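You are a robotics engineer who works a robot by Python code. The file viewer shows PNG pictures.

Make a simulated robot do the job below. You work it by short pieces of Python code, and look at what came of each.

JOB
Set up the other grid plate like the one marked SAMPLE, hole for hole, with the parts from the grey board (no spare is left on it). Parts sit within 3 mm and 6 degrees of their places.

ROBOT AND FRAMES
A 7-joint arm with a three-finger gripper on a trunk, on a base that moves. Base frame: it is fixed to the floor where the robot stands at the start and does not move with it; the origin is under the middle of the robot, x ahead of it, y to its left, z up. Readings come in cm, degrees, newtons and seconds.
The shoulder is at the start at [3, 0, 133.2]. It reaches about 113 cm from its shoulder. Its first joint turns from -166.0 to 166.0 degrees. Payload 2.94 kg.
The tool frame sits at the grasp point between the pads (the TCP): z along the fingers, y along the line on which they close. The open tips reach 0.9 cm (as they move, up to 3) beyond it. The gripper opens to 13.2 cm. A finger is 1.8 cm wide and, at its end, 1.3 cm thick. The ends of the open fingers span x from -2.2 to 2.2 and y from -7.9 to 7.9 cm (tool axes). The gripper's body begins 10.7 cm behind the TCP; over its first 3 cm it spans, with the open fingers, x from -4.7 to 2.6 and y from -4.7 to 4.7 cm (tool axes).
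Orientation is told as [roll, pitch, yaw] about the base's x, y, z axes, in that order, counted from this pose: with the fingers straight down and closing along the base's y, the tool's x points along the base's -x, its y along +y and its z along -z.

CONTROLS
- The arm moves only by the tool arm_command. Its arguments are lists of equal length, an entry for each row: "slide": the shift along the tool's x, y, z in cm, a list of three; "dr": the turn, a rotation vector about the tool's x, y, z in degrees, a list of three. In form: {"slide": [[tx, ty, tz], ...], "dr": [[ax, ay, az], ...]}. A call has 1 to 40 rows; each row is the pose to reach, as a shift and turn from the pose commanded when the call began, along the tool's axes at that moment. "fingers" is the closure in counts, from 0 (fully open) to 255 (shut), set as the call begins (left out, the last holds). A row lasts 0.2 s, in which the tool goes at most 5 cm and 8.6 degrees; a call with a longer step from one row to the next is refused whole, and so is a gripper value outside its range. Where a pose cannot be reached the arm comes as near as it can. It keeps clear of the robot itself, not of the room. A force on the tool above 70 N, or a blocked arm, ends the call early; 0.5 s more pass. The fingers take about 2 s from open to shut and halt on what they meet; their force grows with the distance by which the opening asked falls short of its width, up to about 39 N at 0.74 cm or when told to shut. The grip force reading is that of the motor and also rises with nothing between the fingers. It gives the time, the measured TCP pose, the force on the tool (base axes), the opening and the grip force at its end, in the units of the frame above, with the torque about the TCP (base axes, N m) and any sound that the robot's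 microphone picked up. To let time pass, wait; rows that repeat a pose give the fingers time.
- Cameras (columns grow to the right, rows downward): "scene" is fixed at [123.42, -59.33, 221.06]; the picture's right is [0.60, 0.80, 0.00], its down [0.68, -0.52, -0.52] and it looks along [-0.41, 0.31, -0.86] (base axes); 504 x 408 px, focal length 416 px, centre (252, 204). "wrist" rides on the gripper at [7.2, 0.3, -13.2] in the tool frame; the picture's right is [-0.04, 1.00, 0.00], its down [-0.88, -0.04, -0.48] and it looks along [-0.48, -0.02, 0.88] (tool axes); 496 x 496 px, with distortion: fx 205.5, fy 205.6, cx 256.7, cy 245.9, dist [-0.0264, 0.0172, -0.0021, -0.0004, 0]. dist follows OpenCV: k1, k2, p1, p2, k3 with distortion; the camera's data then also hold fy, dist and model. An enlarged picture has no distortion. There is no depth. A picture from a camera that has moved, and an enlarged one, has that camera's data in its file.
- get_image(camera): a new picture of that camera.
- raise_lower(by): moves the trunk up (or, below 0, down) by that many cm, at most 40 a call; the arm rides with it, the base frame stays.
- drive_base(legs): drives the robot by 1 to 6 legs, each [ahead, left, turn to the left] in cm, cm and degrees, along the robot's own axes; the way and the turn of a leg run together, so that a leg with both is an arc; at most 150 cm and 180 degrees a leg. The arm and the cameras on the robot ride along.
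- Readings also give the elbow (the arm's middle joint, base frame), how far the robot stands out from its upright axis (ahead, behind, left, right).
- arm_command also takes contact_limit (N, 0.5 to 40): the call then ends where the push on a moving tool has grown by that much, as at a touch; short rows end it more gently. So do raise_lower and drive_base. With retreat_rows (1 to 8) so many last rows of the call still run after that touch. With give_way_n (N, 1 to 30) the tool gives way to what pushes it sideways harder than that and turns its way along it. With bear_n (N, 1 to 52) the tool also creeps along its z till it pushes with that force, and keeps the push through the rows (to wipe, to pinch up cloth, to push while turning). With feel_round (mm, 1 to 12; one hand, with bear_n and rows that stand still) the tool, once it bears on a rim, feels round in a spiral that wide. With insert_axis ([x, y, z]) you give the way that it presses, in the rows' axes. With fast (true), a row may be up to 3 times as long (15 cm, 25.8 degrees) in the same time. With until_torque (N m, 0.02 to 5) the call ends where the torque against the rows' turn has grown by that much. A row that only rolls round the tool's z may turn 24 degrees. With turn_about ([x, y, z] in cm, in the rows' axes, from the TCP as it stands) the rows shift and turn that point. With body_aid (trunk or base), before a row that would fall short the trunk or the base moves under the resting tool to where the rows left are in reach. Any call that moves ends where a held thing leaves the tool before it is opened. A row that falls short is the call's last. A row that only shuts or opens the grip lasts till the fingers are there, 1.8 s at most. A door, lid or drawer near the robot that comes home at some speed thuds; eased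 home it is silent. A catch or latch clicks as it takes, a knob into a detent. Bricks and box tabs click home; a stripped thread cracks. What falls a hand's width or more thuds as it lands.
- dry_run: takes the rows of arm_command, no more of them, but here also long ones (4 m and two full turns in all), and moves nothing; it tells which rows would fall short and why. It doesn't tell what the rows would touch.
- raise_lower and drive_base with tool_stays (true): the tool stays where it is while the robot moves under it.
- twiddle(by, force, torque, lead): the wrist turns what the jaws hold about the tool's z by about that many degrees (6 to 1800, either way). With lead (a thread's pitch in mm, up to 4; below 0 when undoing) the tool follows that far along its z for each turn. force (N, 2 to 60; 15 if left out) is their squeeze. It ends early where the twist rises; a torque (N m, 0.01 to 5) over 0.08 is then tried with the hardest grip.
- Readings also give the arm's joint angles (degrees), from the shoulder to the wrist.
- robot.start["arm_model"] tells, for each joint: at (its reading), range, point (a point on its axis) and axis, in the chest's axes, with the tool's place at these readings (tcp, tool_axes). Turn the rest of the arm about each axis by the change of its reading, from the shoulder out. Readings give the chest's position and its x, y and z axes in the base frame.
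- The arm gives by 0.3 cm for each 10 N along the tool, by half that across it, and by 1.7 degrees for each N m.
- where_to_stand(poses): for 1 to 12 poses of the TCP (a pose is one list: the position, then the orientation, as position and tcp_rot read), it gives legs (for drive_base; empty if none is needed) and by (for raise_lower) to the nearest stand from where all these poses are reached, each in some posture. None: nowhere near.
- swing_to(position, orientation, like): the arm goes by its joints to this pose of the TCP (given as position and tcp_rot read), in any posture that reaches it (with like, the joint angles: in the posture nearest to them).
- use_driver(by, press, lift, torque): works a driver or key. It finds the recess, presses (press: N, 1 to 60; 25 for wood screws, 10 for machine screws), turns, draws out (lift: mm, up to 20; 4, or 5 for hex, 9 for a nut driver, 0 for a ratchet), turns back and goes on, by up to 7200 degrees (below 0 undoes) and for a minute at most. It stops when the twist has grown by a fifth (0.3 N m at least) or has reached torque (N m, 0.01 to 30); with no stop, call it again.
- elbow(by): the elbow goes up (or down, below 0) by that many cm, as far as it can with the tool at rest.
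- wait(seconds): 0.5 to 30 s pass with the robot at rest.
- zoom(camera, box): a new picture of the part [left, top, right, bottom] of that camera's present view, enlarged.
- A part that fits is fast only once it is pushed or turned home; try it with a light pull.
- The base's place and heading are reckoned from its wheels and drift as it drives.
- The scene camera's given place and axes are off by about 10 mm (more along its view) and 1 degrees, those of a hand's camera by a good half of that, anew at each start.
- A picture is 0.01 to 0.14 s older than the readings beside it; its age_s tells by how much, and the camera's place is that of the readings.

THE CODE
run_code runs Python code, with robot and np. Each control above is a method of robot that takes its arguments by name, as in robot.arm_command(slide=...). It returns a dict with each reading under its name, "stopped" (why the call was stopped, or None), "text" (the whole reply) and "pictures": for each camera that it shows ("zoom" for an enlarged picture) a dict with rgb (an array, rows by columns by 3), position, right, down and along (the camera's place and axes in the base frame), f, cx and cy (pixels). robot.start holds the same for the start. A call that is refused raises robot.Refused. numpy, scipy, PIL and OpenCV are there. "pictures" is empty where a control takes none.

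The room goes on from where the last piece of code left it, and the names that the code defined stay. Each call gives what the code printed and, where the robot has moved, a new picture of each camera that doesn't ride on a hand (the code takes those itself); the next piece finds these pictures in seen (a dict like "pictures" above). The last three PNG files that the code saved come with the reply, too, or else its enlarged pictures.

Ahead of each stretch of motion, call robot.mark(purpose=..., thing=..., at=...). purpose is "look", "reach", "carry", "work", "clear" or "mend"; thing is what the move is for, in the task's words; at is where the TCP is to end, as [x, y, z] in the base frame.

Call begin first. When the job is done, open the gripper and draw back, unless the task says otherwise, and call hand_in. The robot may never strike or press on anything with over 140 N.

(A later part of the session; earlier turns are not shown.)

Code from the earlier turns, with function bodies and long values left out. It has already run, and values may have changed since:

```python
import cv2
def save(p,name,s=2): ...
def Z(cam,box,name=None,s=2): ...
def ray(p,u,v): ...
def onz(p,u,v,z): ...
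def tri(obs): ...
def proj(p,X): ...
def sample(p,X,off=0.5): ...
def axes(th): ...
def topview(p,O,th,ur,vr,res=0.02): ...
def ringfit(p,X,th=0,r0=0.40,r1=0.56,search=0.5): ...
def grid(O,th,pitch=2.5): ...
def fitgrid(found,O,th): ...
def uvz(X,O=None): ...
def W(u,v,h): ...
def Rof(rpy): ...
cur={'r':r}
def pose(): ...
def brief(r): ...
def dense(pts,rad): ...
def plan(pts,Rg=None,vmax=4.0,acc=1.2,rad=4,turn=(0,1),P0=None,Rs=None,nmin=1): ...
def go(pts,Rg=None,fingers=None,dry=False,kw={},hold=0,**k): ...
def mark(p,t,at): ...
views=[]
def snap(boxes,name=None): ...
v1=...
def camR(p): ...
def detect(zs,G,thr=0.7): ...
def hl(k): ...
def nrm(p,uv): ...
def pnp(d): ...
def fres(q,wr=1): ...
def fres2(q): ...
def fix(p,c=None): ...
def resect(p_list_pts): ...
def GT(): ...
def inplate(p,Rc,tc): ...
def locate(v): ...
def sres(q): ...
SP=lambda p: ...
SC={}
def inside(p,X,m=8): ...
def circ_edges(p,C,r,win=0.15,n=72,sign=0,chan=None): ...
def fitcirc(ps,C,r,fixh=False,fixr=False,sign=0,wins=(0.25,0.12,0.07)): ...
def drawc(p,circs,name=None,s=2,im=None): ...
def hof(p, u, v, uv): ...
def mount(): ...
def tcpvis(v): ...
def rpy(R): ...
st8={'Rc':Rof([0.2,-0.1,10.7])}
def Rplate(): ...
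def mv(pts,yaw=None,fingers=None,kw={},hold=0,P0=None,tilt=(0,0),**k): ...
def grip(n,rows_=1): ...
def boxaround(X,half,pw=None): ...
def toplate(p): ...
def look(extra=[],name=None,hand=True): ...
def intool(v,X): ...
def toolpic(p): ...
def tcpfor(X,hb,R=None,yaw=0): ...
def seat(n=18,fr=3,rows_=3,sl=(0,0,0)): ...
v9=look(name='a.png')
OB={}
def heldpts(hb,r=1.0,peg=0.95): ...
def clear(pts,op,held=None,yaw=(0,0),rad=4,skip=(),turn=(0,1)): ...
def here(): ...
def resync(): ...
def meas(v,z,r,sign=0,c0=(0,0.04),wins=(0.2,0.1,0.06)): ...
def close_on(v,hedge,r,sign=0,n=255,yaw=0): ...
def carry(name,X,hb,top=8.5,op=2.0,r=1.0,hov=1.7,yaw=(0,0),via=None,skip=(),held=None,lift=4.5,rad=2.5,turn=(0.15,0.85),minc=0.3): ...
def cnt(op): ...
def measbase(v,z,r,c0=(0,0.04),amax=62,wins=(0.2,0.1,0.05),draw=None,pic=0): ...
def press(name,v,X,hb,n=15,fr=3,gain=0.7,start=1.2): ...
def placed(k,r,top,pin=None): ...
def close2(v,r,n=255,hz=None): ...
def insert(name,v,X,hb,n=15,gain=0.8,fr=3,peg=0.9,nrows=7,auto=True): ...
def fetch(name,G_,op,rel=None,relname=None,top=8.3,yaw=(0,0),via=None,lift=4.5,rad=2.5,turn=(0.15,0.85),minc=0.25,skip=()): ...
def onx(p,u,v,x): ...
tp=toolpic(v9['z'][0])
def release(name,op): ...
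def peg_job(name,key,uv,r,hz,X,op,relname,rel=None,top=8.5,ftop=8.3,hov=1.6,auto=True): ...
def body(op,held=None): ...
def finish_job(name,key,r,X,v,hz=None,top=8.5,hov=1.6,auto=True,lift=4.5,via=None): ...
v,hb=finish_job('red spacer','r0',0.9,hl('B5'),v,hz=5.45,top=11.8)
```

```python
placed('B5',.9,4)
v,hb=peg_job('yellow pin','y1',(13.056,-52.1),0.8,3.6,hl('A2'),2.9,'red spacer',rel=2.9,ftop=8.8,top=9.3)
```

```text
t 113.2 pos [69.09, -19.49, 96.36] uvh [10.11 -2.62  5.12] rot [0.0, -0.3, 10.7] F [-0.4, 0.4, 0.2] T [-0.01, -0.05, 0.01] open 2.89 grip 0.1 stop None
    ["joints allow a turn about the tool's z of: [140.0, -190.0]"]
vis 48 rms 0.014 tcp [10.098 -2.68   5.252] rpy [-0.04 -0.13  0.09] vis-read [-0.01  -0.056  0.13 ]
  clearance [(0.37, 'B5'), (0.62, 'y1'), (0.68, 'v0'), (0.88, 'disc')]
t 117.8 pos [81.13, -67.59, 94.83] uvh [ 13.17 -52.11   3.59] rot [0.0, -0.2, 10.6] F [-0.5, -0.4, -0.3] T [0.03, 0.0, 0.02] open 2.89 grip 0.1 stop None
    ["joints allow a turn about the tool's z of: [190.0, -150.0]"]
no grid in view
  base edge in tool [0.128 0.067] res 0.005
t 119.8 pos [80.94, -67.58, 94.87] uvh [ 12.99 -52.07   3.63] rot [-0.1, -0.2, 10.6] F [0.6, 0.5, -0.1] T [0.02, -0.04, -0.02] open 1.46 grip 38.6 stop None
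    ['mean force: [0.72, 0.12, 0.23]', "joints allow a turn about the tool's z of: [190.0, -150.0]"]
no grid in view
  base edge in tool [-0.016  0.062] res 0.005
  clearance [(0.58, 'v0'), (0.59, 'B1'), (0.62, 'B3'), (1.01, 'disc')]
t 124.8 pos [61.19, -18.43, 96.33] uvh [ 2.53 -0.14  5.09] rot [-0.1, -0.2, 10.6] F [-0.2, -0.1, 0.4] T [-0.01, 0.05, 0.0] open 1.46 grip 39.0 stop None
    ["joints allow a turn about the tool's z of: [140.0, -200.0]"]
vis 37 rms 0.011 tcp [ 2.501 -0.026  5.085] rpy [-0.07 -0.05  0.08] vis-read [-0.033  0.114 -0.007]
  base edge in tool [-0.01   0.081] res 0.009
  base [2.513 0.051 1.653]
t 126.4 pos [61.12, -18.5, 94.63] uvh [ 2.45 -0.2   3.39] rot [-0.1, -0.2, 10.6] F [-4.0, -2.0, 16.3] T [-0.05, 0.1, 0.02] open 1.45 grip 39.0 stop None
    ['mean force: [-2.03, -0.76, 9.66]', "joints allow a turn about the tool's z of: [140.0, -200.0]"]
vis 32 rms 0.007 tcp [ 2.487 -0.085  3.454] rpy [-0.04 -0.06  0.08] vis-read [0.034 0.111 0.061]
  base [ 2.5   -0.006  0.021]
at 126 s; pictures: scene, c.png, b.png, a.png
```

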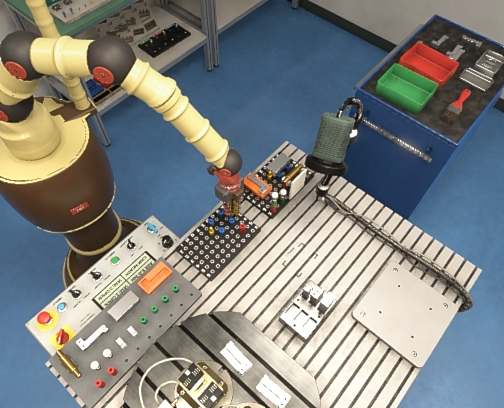

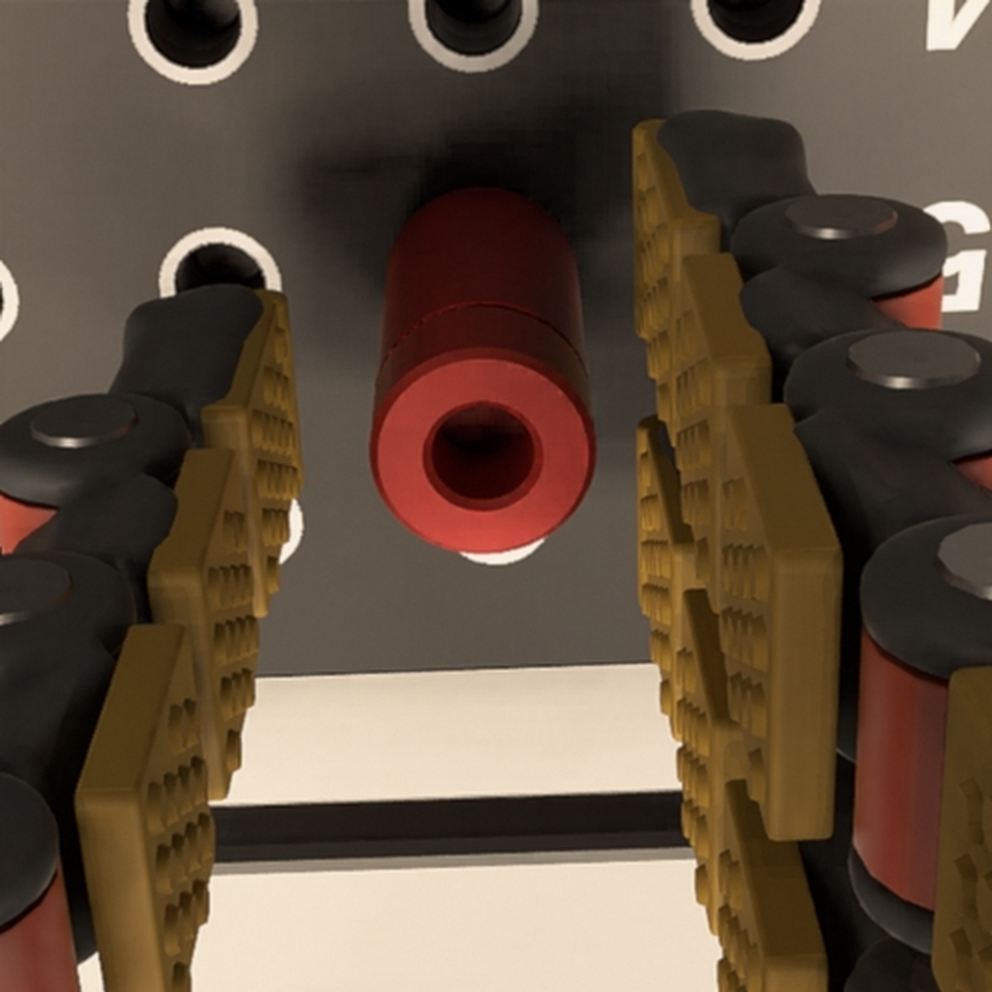

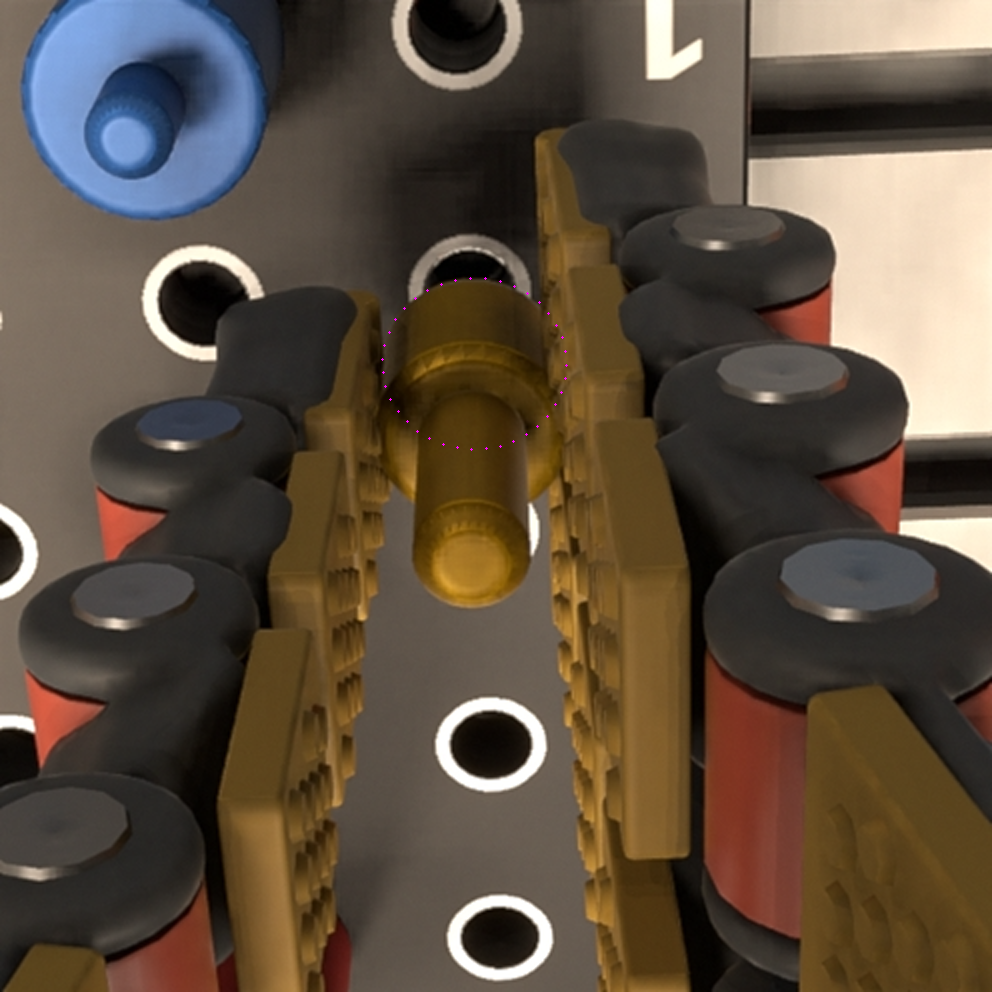

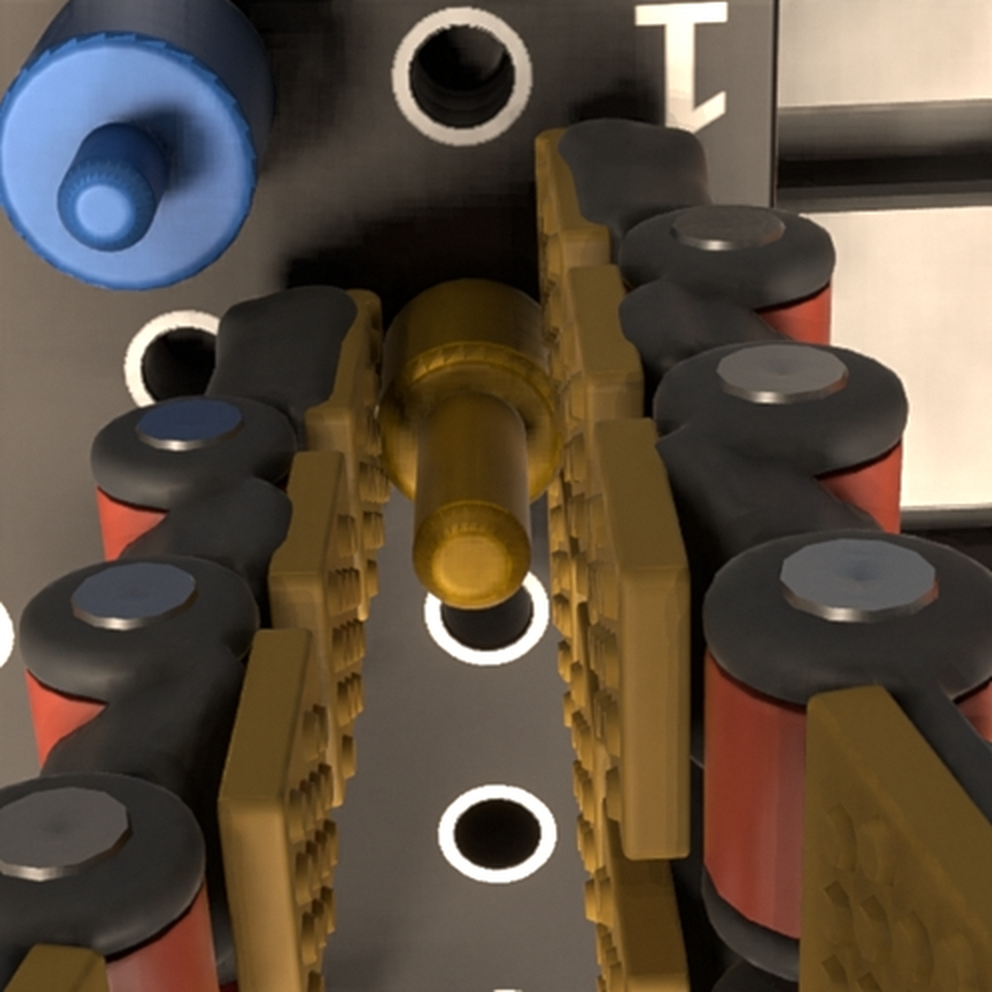

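```python
placed('A2',.8,1.5,(.45,3.7))
vS=v;n0=len(vS['z']);vS['z']+=[Z('wrist',b_) for b_ in ([365,170,496,301],[410,200,496,286],[410,260,496,346],[390,300,496,406])];locate(vS)
SW=vS['p'][n0:]
v,hb=peg_job('green spacer','g0',(8.452,-32.303),0.9,3.95,hl('H1'),2.8,'yellow pin',rel=2.8,ftop=8.8,top=8)
```

```text
t 127.4 pos [61.15, -18.16, 94.67] uvh [2.54 0.13 3.43] rot [-0.1, -0.2, 10.6] F [0.2, 0.6, 0.2] T [0.0, -0.02, 0.0] open 2.81 grip 0.2 stop None
    ["joints allow a turn about the tool's z of: [140.0, -200.0]"]
vis 31 rms 0.009 tcp [2.317 0.009 3.501] rpy [-0.08 -0.03  0.08] vis-read [-0.227 -0.124  0.069]
  clearance [(0.37, 'B1'), (0.45, 'g1'), (0.47, 'g0'), (0.6, 'A2')]
t 131.4 pos [72.91, -49.06, 94.83] uvh [  8.47 -32.39   3.59] rot [-0.1, -0.2, 10.7] F [-0.1, -0.4, -0.4] T [-0.01, 0.02, 0.01] open 2.81 grip 0.0 stop None
    ["joints allow a turn about the tool's z of: [170.0, -170.0]"]
vis 32 rms 0.007 tcp [  8.433 -32.41    3.661] rpy [-0.05  0.02  0.1 ] vis-read [-0.037 -0.016  0.068]
  base edge in tool [-0.004  0.131] res 0.005
t 133.0 pos [73.01, -49.01, 95.22] uvh [  8.58 -32.36   3.98] rot [-0.1, -0.1, 10.7] F [0.6, -0.8, 0.0] T [-0.03, 0.0, 0.0] open 1.72 grip 38.8 stop None
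    ['mean force: [0.17, -0.08, -0.05]', "joints allow a turn about the tool's z of: [170.0, -170.0]"]
vis 34 rms 0.006 tcp [  8.544 -32.311   3.902] rpy [-0.11  0.09  0.1 ] vis-read [-0.034  0.052 -0.081]
  base edge in tool [0.122 0.043] res 0.010
  clearance [(0.82, 'g1'), (2.29, 'nest'), (4.35, 'E2p'), (4.58, 'E2')]
t 135.3 pos [62.15, -35.86, 96.79] uvh [  0.3  -17.45   5.55] rot [-0.1, -0.2, 10.6] F [-0.2, -0.5, -0.2] T [0.01, 0.01, -0.04] open 1.72 grip 38.4 stop None
    ["joints allow a turn about the tool's z of: [150.0, -180.0]"]
vis 14 rms 0.006 tcp [  0.245 -17.484   5.585] rpy [-0.09  0.05  0.08] vis-read [-0.054 -0.032  0.033]
  base edge in tool [0.132 0.058] res 0.012
  base [  0.11  -17.432   1.883]
t 136.8 pos [62.02, -36.0, 94.83] uvh [  0.15 -17.57   3.59] rot [-0.2, 0.1, 10.6] F [-3.7, -3.3, 17.2] T [-0.07, 0.11, -0.01] open 1.72 grip 38.6 stop None
    ['mean force: [-0.83, -1.72, 7.46]', "joints allow a turn about the tool's z of: [150.0, -180.0]"]
vis 14 rms 0.005 tcp [  0.098 -17.543   3.687] rpy [-0.12  0.19  0.07] vis-read [-0.047  0.023  0.095]
  base [ -0.046 -17.493  -0.014]
at 137 s; pictures: scene, c.png, b.png, a.png
```

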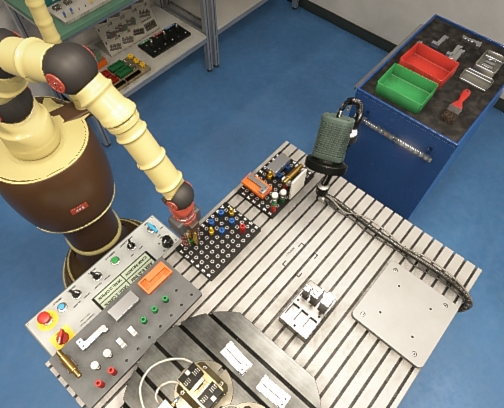

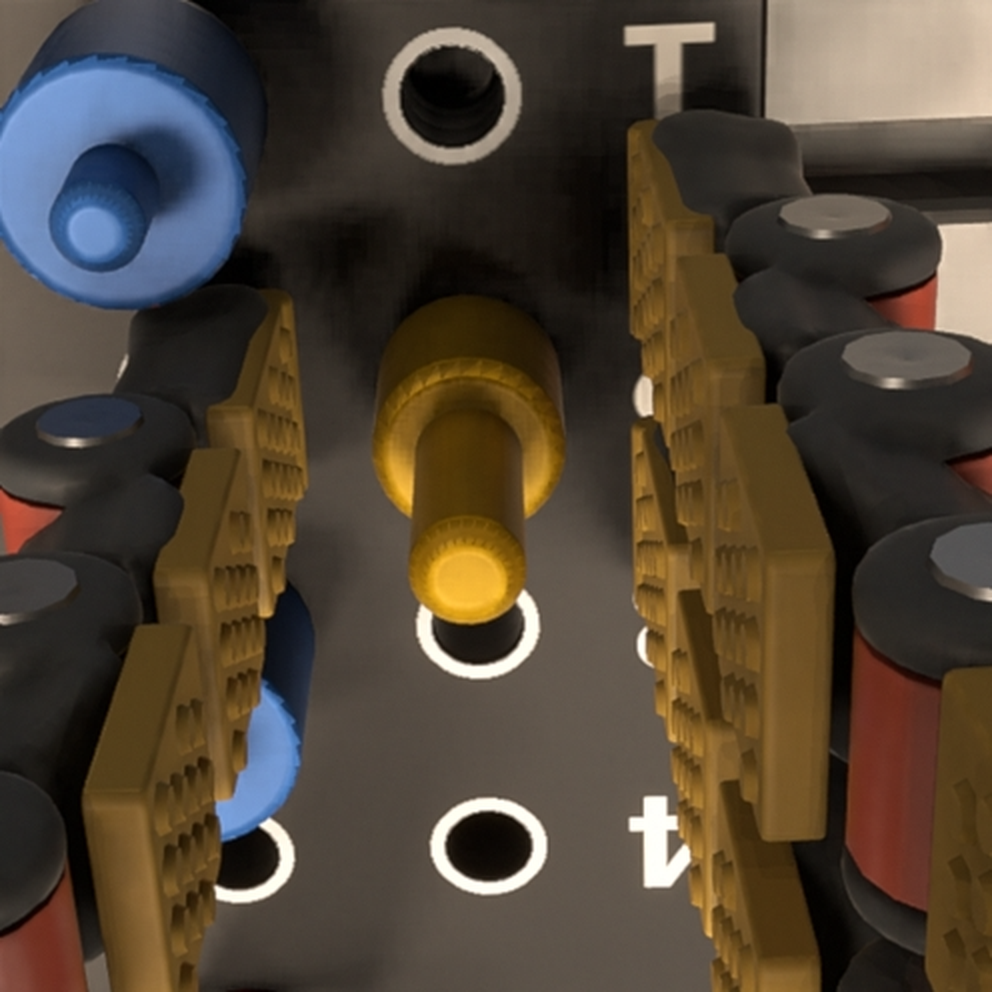

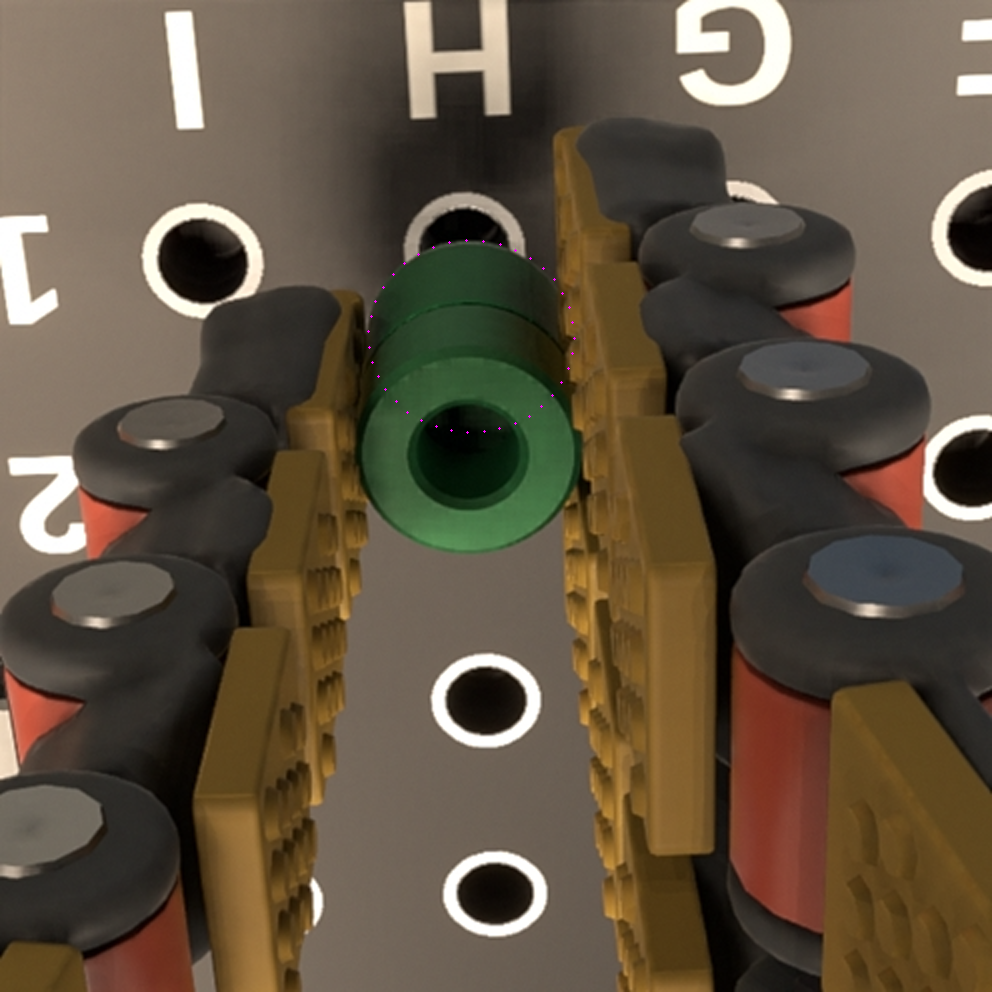

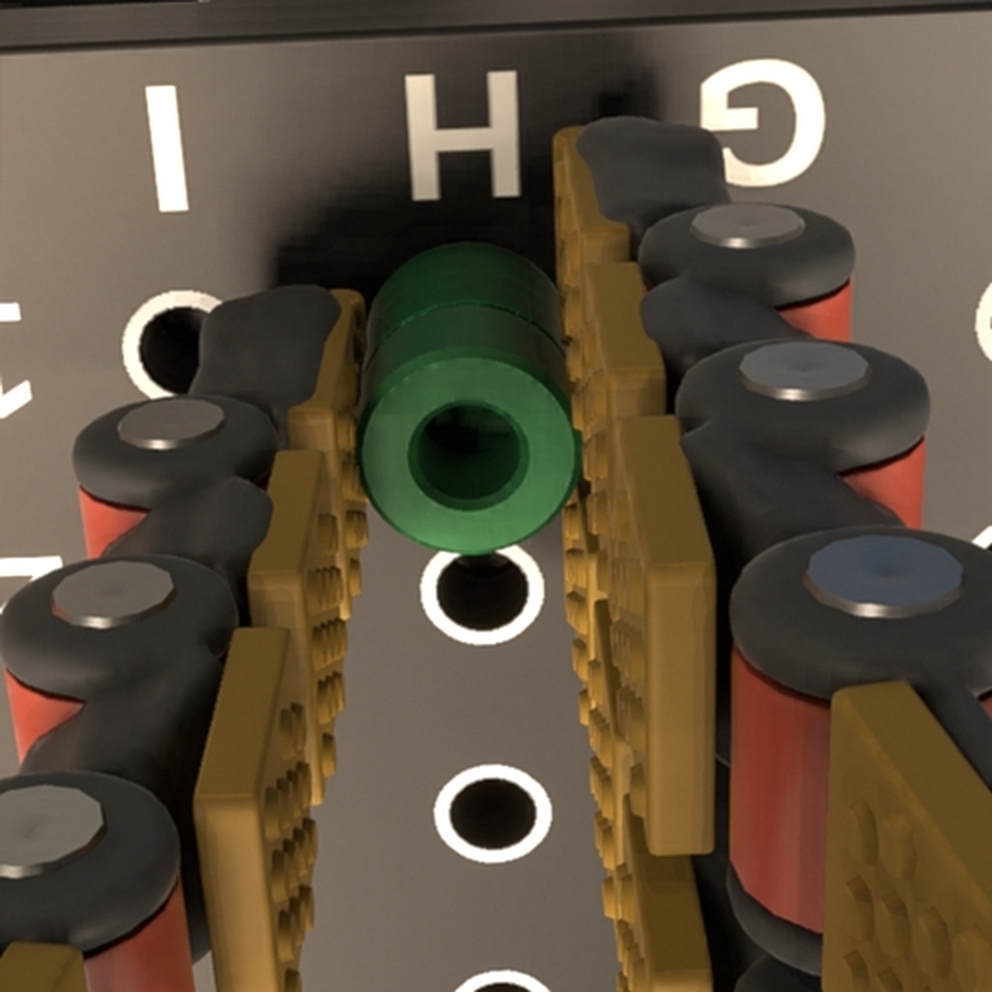

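```python
placed('H1',.9,2.5)
v,hb=peg_job('green spacer','g1',(8.43,-36.703),0.9,4.0,hl('H3'),2.8,'green spacer',rel=2.8,ftop=8,top=7.5)
b_=v['P']+v['R']@hb;assert abs(b_[2])<0.2 and np.linalg.norm(b_[:2]-hl('H3')[:2])<0.2
placed('H3',.9,2.5)
v,hb=peg_job('green spacer','g2',(8.43,-41.1),0.9,4.0,hl('G6'),2.8,'green spacer',rel=2.8,ftop=8,top=7.5)
```

```text
t 137.6 pos [61.74, -35.86, 95.11] uvh [ -0.1  -17.38   3.87] rot [0.0, -0.1, 10.4] F [0.0, -0.1, 0.1] T [0.0, -0.01, -0.02] open 2.78 grip 0.1 stop None
    ["joints allow a turn about the tool's z of: [150.0, -180.0]"]
vis 11 rms 0.003 tcp [  0.072 -17.434   3.757] rpy [ 0.05  0.04 -0.16] vis-read [ 0.177 -0.056 -0.115]
  clearance [(0.44, 'H1'), (0.47, 'g1'), (0.49, 'g2'), (2.21, 'nest')]
t 140.2 pos [73.93, -53.73, 95.36] uvh [  8.62 -37.17   4.12] rot [0.0, -0.1, 10.4] F [0.0, -0.2, 0.4] T [0.04, 0.01, -0.01] open 2.78 grip 0.0 stop None
    ["joints allow a turn about the tool's z of: [170.0, -160.0]"]
vis 17 rms 0.004 tcp [  8.451 -37.17    4.215] rpy [ 0.11  0.08 -0.17] vis-read [-0.17   0.002  0.092]
  base edge in tool [0.016 0.49 ] res 0.006
t 141.4 pos [73.66, -53.34, 95.15] uvh [  8.43 -36.74   3.91] rot [0.0, 0.0, 10.4] F [0.1, 0.8, -0.2] T [-0.02, 0.01, 0.02] open 1.66 grip 38.6 stop None
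    ['mean force: [0.04, -0.03, 0.25]', "joints allow a turn about the tool's z of: [170.0, -160.0]"]
vis 23 rms 0.008 tcp [  8.413 -36.707   3.945] rpy [ 0.06  0.12 -0.17] vis-read [-0.013  0.031  0.033]
  base edge in tool [-0.027  0.051] res 0.011
  clearance [(0.85, 'g2'), (1.95, 'H1'), (2.16, 'nest'), (4.38, 'E2p')]
t 143.8 pos [66.72, -34.62, 96.45] uvh [  5.02 -17.07   5.21] rot [0.0, 0.0, 10.4] F [-0.5, -1.3, -0.1] T [0.0, 0.03, 0.0] open 1.66 grip 38.6 stop None
    ["joints allow a turn about the tool's z of: [150.0, -180.0]"]
vis 26 rms 0.007 tcp [  5.057 -17.206   5.251] rpy [ 0.06  0.17 -0.17] vis-read [ 0.039 -0.139  0.039]
  base edge in tool [-0.017  0.014] res 0.006
  base [  5.063 -17.187   1.506]
t 145.4 pos [66.88, -34.88, 95.02] uvh [  5.13 -17.35   3.78] rot [0.0, 0.0, 10.4] F [-2.1, -4.4, 14.4] T [-0.07, 0.11, -0.03] open 1.66 grip 38.6 stop None
    ['mean force: [-1.06, -2.6, 7.51]', "joints allow a turn about the tool's z of: [150.0, -180.0]"]
vis 30 rms 0.011 tcp [  5.018 -17.494   3.736] rpy [-0.01  0.05 -0.17] vis-read [-0.11  -0.142 -0.047]
  base [  5.032 -17.48   -0.01 ]
t 146.3 pos [66.92, -34.85, 95.03] uvh [  5.17 -17.33   3.79] rot [-0.1, 0.0, 10.4] F [0.2, -0.8, -0.4] T [0.0, 0.02, 0.02] open 2.75 grip 0.0 stop None
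    ["joints allow a turn about the tool's z of: [150.0, -180.0]"]
vis 27 rms 0.014 tcp [  5.09  -17.438   3.719] rpy [-0.07  0.2  -0.16] vis-read [-0.083 -0.108 -0.073]
  clearance [(0.44, 'H3'), (0.47, 'g2'), (0.53, 'g3'), (2.21, 'nest')]
t 148.9 pos [74.37, -57.82, 95.42] uvh [  8.31 -41.27   4.18] rot [-0.1, 0.0, 10.4] F [-0.3, -0.8, 0.1] T [0.01, 0.05, -0.02] open 2.75 grip 0.0 stop None
    ["joints allow a turn about the tool's z of: [180.0, -160.0]"]
no grid in view
  base edge in tool [-0.108  0.04 ] res 0.004
t 149.9 pos [74.41, -57.61, 95.19] uvh [  8.38 -41.07   3.95] rot [-0.1, 0.1, 10.4] F [-0.2, -0.4, -0.2] T [-0.03, -0.01, -0.01] open 1.69 grip 39.2 stop None
    ['mean force: [0.06, 0.01, -0.28]', "joints allow a turn about the tool's z of: [180.0, -160.0]"]
no grid in view
  base edge in tool [-0.155  0.033] res 0.005
  clearance [(0.88, 'g3'), (2.13, 'nest'), (3.48, 'block'), (4.09, 'H3')]
t 152.8 pos [73.6, -31.23, 96.81] uvh [ 12.4  -14.99   5.57] rot [0.1, 0.0, 10.4] F [0.2, -0.5, 0.0] T [0.0, 0.01, 0.0] open 1.69 grip 39.1 stop None
    ["joints allow a turn about the tool's z of: [150.0, -180.0]"]
vis 22 rms 0.010 tcp [ 12.437 -14.977   5.447] rpy [-0.04  0.28 -0.18] vis-read [ 0.036  0.012 -0.126]
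  base edge in tool [-0.129  0.055] res 0.009
  base [ 12.548 -14.925   1.694]
t 154.3 pos [73.64, -31.24, 94.82] uvh [ 12.44 -15.01   3.58] rot [0.1, 0.0, 10.4] F [-4.1, -3.4, 17.2] T [-0.02, 0.1, 0.06] open 1.69 grip 38.7 stop None
    ['mean force: [-1.27, -0.97, 7.78]', "joints allow a turn about the tool's z of: [150.0, -180.0]"]
vis 24 rms 0.014 tcp [ 12.433 -15.034   3.649] rpy [ 0.18  0.04 -0.11] vis-read [-0.006 -0.028  0.067]
  base [ 12.559 -14.967  -0.103]
at 154 s; pictures: scene, c.png, b.png, a.png
```

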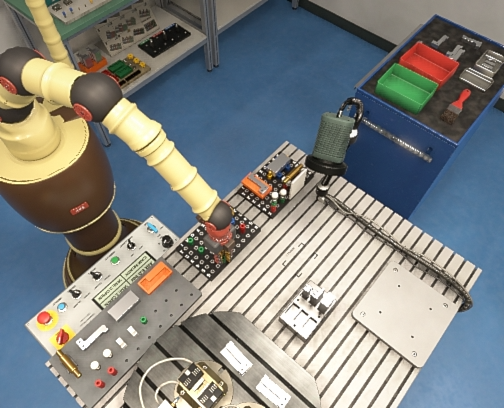

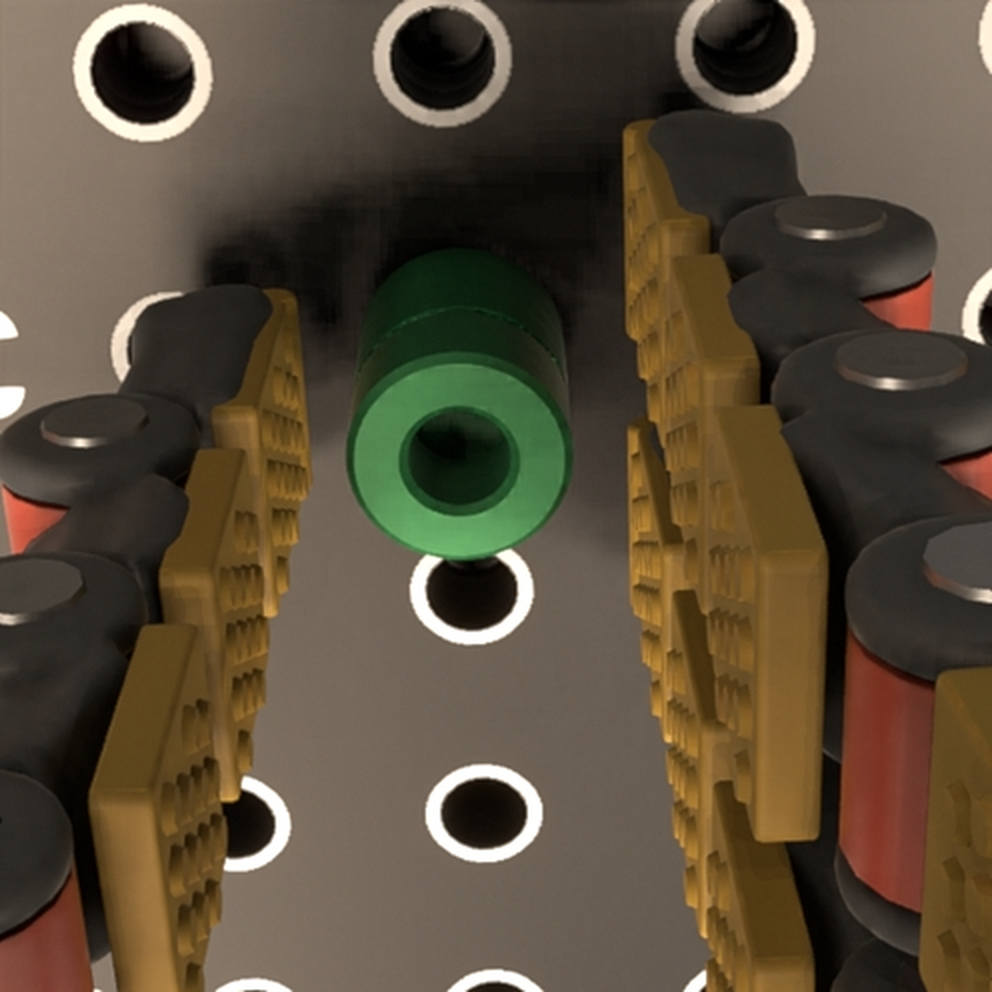

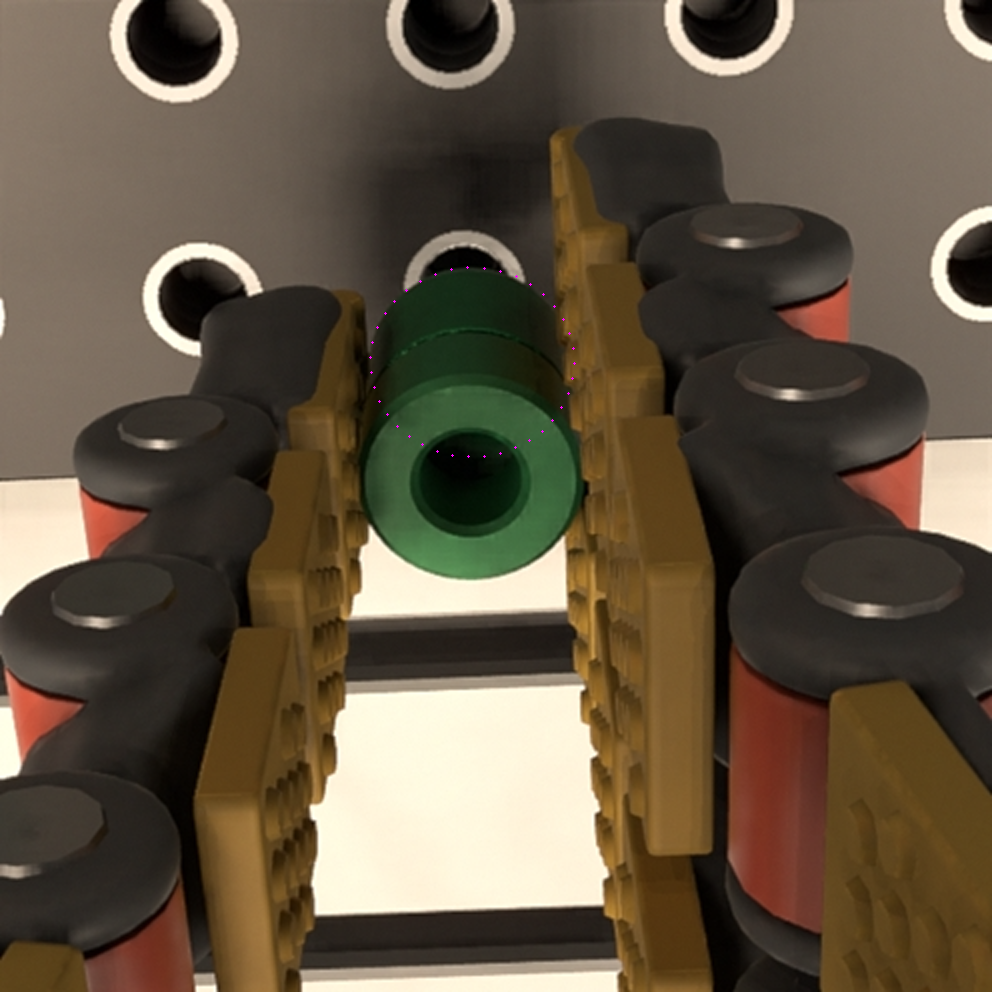

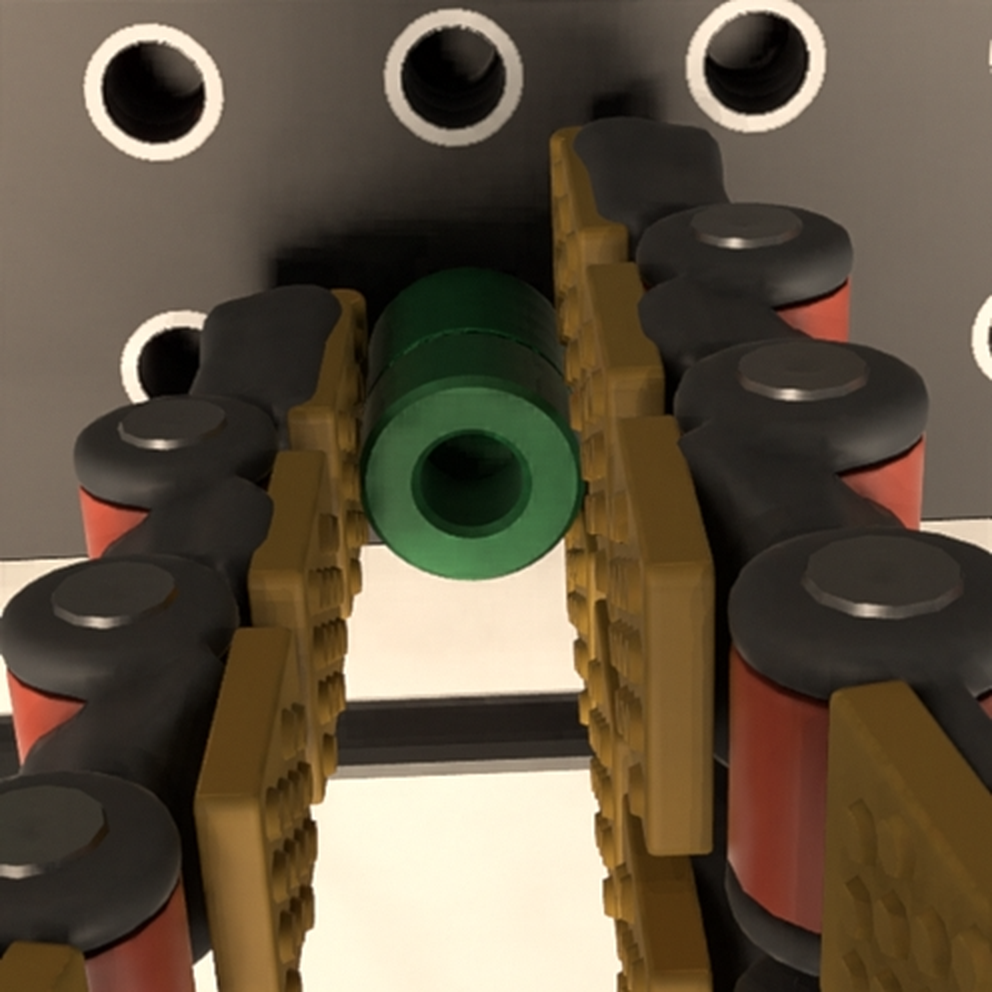

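```python
placed('G6',.9,2.5)
v,hb=peg_job('red spacer','r1',(13.03,-60.86),0.9,5.6,hl('E5'),2.95,'green spacer',rel=2.95,ftop=9.5,top=10.8)
b_=v['P']+v['R']@hb;assert abs(b_[2])<0.25 and np.linalg.norm(b_[:2]-hl('E5')[:2])<0.2
placed('E5',.9,4)
v,hb=peg_job('red spacer','r2',(13.03,-65.3),0.9,5.3,hl('I6'),3.2,'red spacer',rel=3.2,ftop=9.5,top=10.5)
```

```text
t 155.3 pos [73.57, -31.35, 94.82] uvh [ 12.35 -15.1    3.58] rot [0.1, 0.0, 10.4] F [0.2, -0.1, 0.2] T [0.03, 0.02, 0.0] open 3.04 grip 0.1 stop None
    ["joints allow a turn about the tool's z of: [150.0, -180.0]"]
vis 31 rms 0.014 tcp [ 12.419 -15.093   3.571] rpy [ 0.14  0.1  -0.12] vis-read [ 0.07   0.009 -0.012]
  clearance [(0.48, 'G6'), (0.55, 'r2'), (0.57, 'r1'), (1.2, 's0')]
t 159.7 pos [82.61, -76.29, 96.81] uvh [ 13.04 -60.94   5.57] rot [0.2, 0.0, 10.4] F [0.3, 0.2, 0.1] T [-0.02, 0.02, 0.02] open 3.04 grip 0.1 stop None
    ["joints allow a turn about the tool's z of: [190.0, -140.0]"]
no grid in view
  base edge in tool [0.04  0.061] res 0.001
t 160.9 pos [82.58, -76.28, 96.79] uvh [ 13.01 -60.92   5.55] rot [0.2, 0.1, 10.4] F [0.0, 0.7, 1.1] T [-0.03, 0.01, -0.05] open 1.67 grip 38.8 stop None
    ['mean force: [0.11, 0.07, -0.03]', "joints allow a turn about the tool's z of: [190.0, -140.0]"]
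no grid in view
  base edge in tool [-0.051  0.021] res 0.005
  clearance [(0.91, 'r2'), (1.16, 's0'), (2.19, 'G6'), (2.46, 's1')]
t 165.6 pos [70.24, -26.48, 98.15] uvh [ 9.96 -9.71  6.91] rot [0.1, 0.1, 10.4] F [0.0, -1.2, 0.0] T [0.0, -0.01, 0.04] open 1.67 grip 38.3 stop None
    ["joints allow a turn about the tool's z of: [150.0, -190.0]"]
vis 16 rms 0.011 tcp [10.045 -9.686  6.983] rpy [ 0.17  0.16 -0.11] vis-read [0.081 0.02  0.071]
  base edge in tool [-0.046  0.016] res 0.009
  base [10.077 -9.654  1.631]
t 167.2 pos [70.29, -26.72, 96.59] uvh [ 9.97 -9.95  5.35] rot [0.1, 0.1, 10.5] F [-3.3, -2.9, 14.7] T [-0.08, 0.06, 0.04] open 1.67 grip 39.2 stop None
    ['mean force: [-1.1, -1.66, 8.99]', "joints allow a turn about the tool's z of: [150.0, -190.0]"]
no grid in view
  base [10.006 -9.925 -0.   ]
t 168.2 pos [70.39, -26.75, 96.43] uvh [ 10.06 -10.     5.19] rot [0.0, 0.1, 10.5] F [-0.2, 0.1, 0.1] T [0.0, 0.02, -0.02] open 3.13 grip 0.0 stop None
    ["joints allow a turn about the tool's z of: [150.0, -190.0]"]
vis 13 rms 0.020 tcp [  9.966 -10.069   5.151] rpy [-0.02  0.26 -0.08] vis-read [-0.096 -0.071 -0.042]
  clearance [(0.64, 'E5'), (0.67, 'r2'), (1.19, 's1'), (1.32, 's0')]
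t 173.0 pos [83.38, -80.47, 96.47] uvh [ 13.03 -65.19   5.23] rot [0.1, 0.1, 10.5] F [0.1, 0.3, 0.4] T [-0.01, 0.04, 0.0] open 3.13 grip 0.1 stop None
    ["joints allow a turn about the tool's z of: [200.0, -140.0]"]
no grid in view
  base edge in tool [-0.087 -0.099] res 0.000
t 174.1 pos [83.43, -80.59, 96.46] uvh [ 13.06 -65.31   5.22] rot [0.1, 0.2, 10.5] F [-0.1, -0.2, -0.5] T [0.01, 0.03, -0.01] open 1.68 grip 34.6 stop None
    ['mean force: [0.3, 0.07, -0.09]', "joints allow a turn about the tool's z of: [200.0, -140.0]"]
no grid in view
  base edge in tool [0.006 0.054] res 0.005
  clearance [(1.21, 's1'), (2.24, 's0'), (2.25, 'G6'), (2.87, 'disc')]
t 178.7 pos [74.92, -36.6, 97.96] uvh [ 12.72 -20.51   6.72] rot [0.0, 0.1, 10.4] F [0.2, 0.4, -0.9] T [0.01, 0.01, -0.01] open 1.68 grip 39.4 stop None
    ["joints allow a turn about the tool's z of: [160.0, -180.0]"]
vis 32 rms 0.010 tcp [ 12.618 -20.338   6.632] rpy [ 0.06  0.14 -0.14] vis-read [-0.102  0.172 -0.09 ]
  base edge in tool [0.015 0.078] res 0.007
  base [ 12.59  -20.255   1.61 ]
t 180.2 pos [74.74, -36.28, 96.29] uvh [ 12.6  -20.16   5.05] rot [0.1, 0.4, 10.4] F [-6.3, -1.0, 15.5] T [-0.02, 0.27, 0.02] open 1.68 grip 38.6 stop None
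    ['mean force: [-2.33, 0.53, 6.53]', "joints allow a turn about the tool's z of: [160.0, -180.0]"]
vis 25 rms 0.011 tcp [ 12.55  -20.089   5.068] rpy [ 0.16  0.3  -0.15] vis-read [-0.05   0.073  0.015]
  base [ 12.508 -19.997   0.046]
at 180 s; pictures: scene, c.png, b.png, a.png
```

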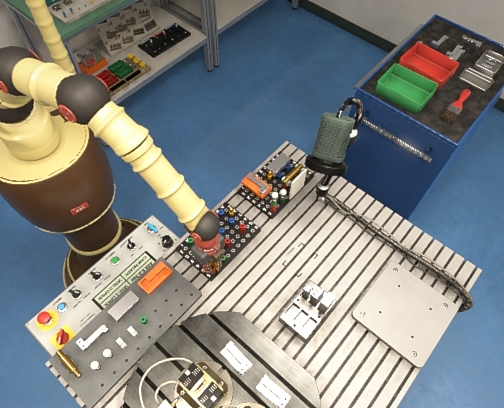

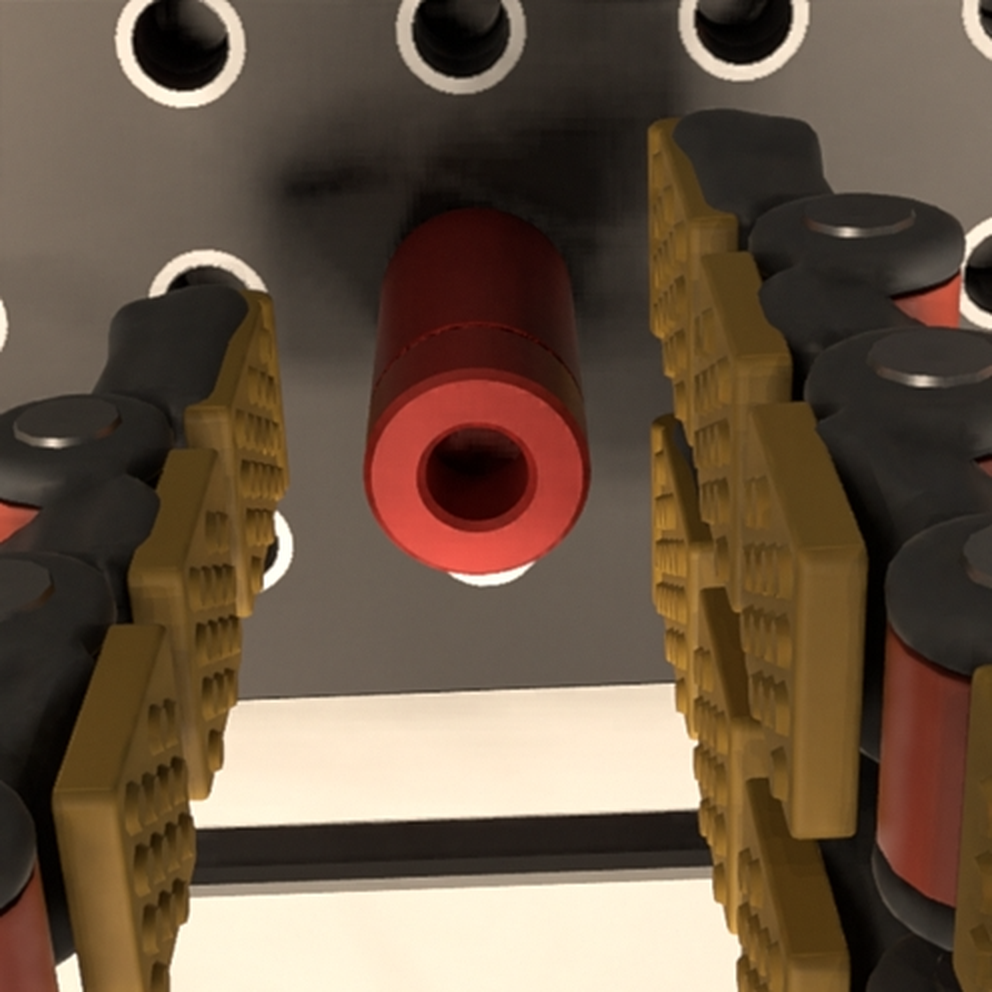

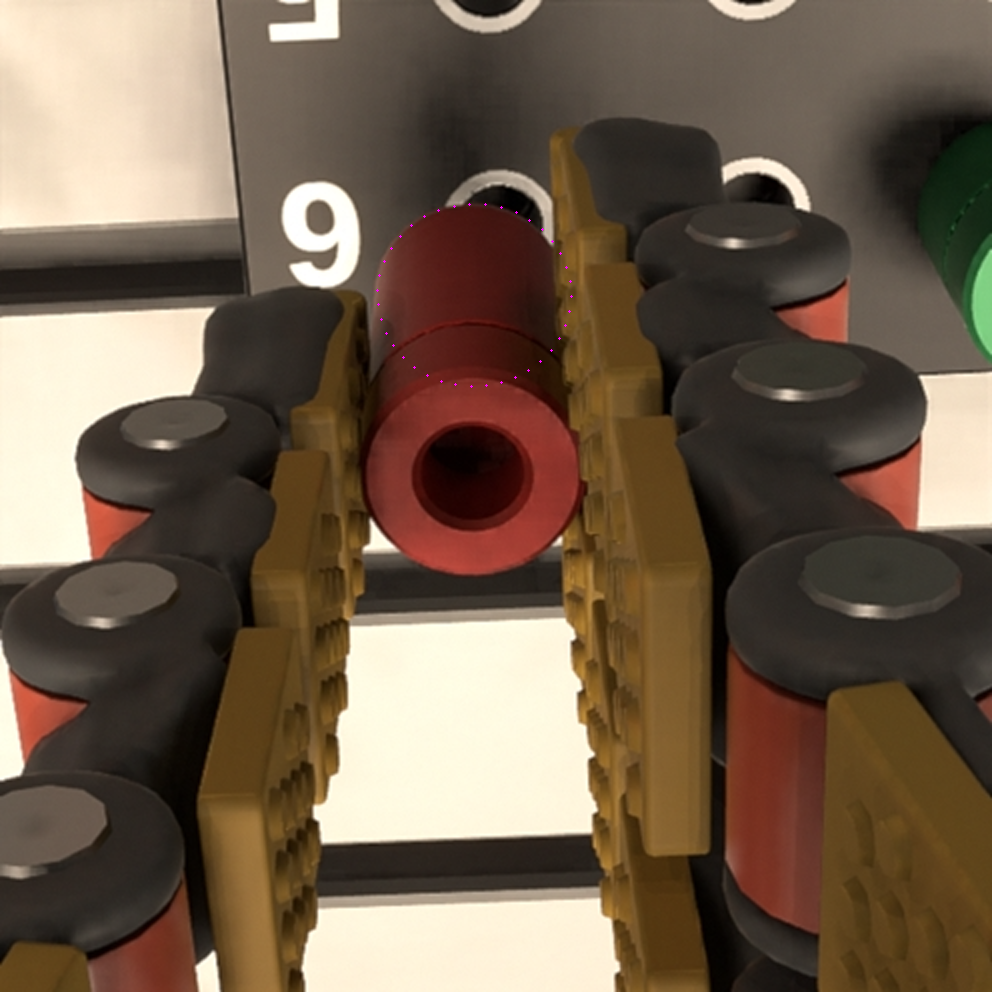

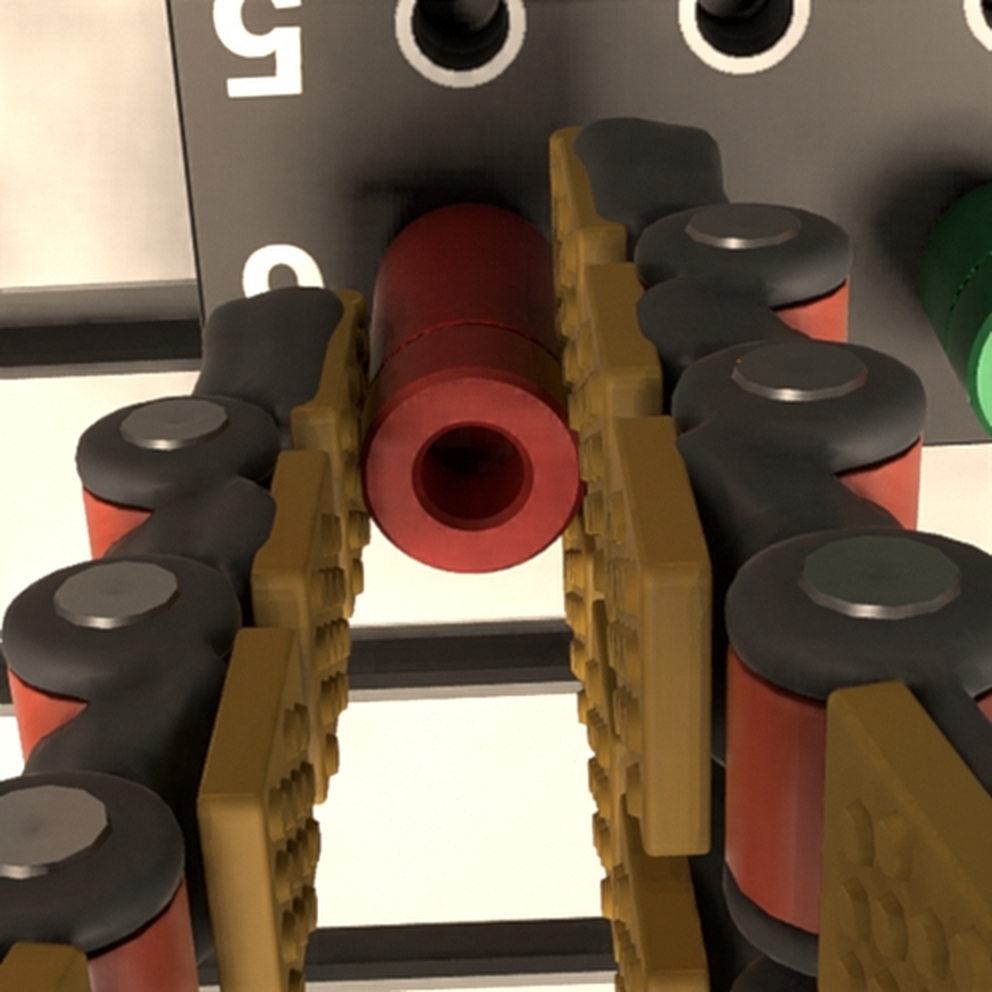

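```python
placed('I6',.9,4)
def tv(p,h,ur,vr,res=0.012,step=1):
    U,V=np.meshgrid(np.arange(ur[0],ur[1],res),np.arange(vr[1],vr[0],-res))
    im=np.ascontiguousarray(sample(p,np.stack([U,V,0*U+h],-1)))
    for u_ in np.arange(np.ceil(ur[0]),ur[1],step):
        x=int(round((u_-ur[0])/res));im[:,x:x+1][::4]=(0,255,255);cv2.putText(im,'%g'%u_,(x+2,12),0,0.4,(255,0,255))
    for v_ in np.arange(np.ceil(vr[0]),vr[1],step):
        y=int(round((vr[1]-v_)/res));im[y:y+1][:,::4]=(0,255,255);cv2.putText(im,'%g'%v_,(2,y-2),0,0.4,(255,0,255))
    return im
SC['n']=SP(Z('scene',[115,245,199,313]));SC['k']=SP(Z('scene',[80,275,164,343]));SC['l']=SP(Z('scene',[50,315,134,383]))
save(v1['z'][4],'a.png');save(v1['z'][5],'b.png');save(SC['k'],'c.png')
```

```text
at 180 s; pictures: a.png, b.png, c.png
```

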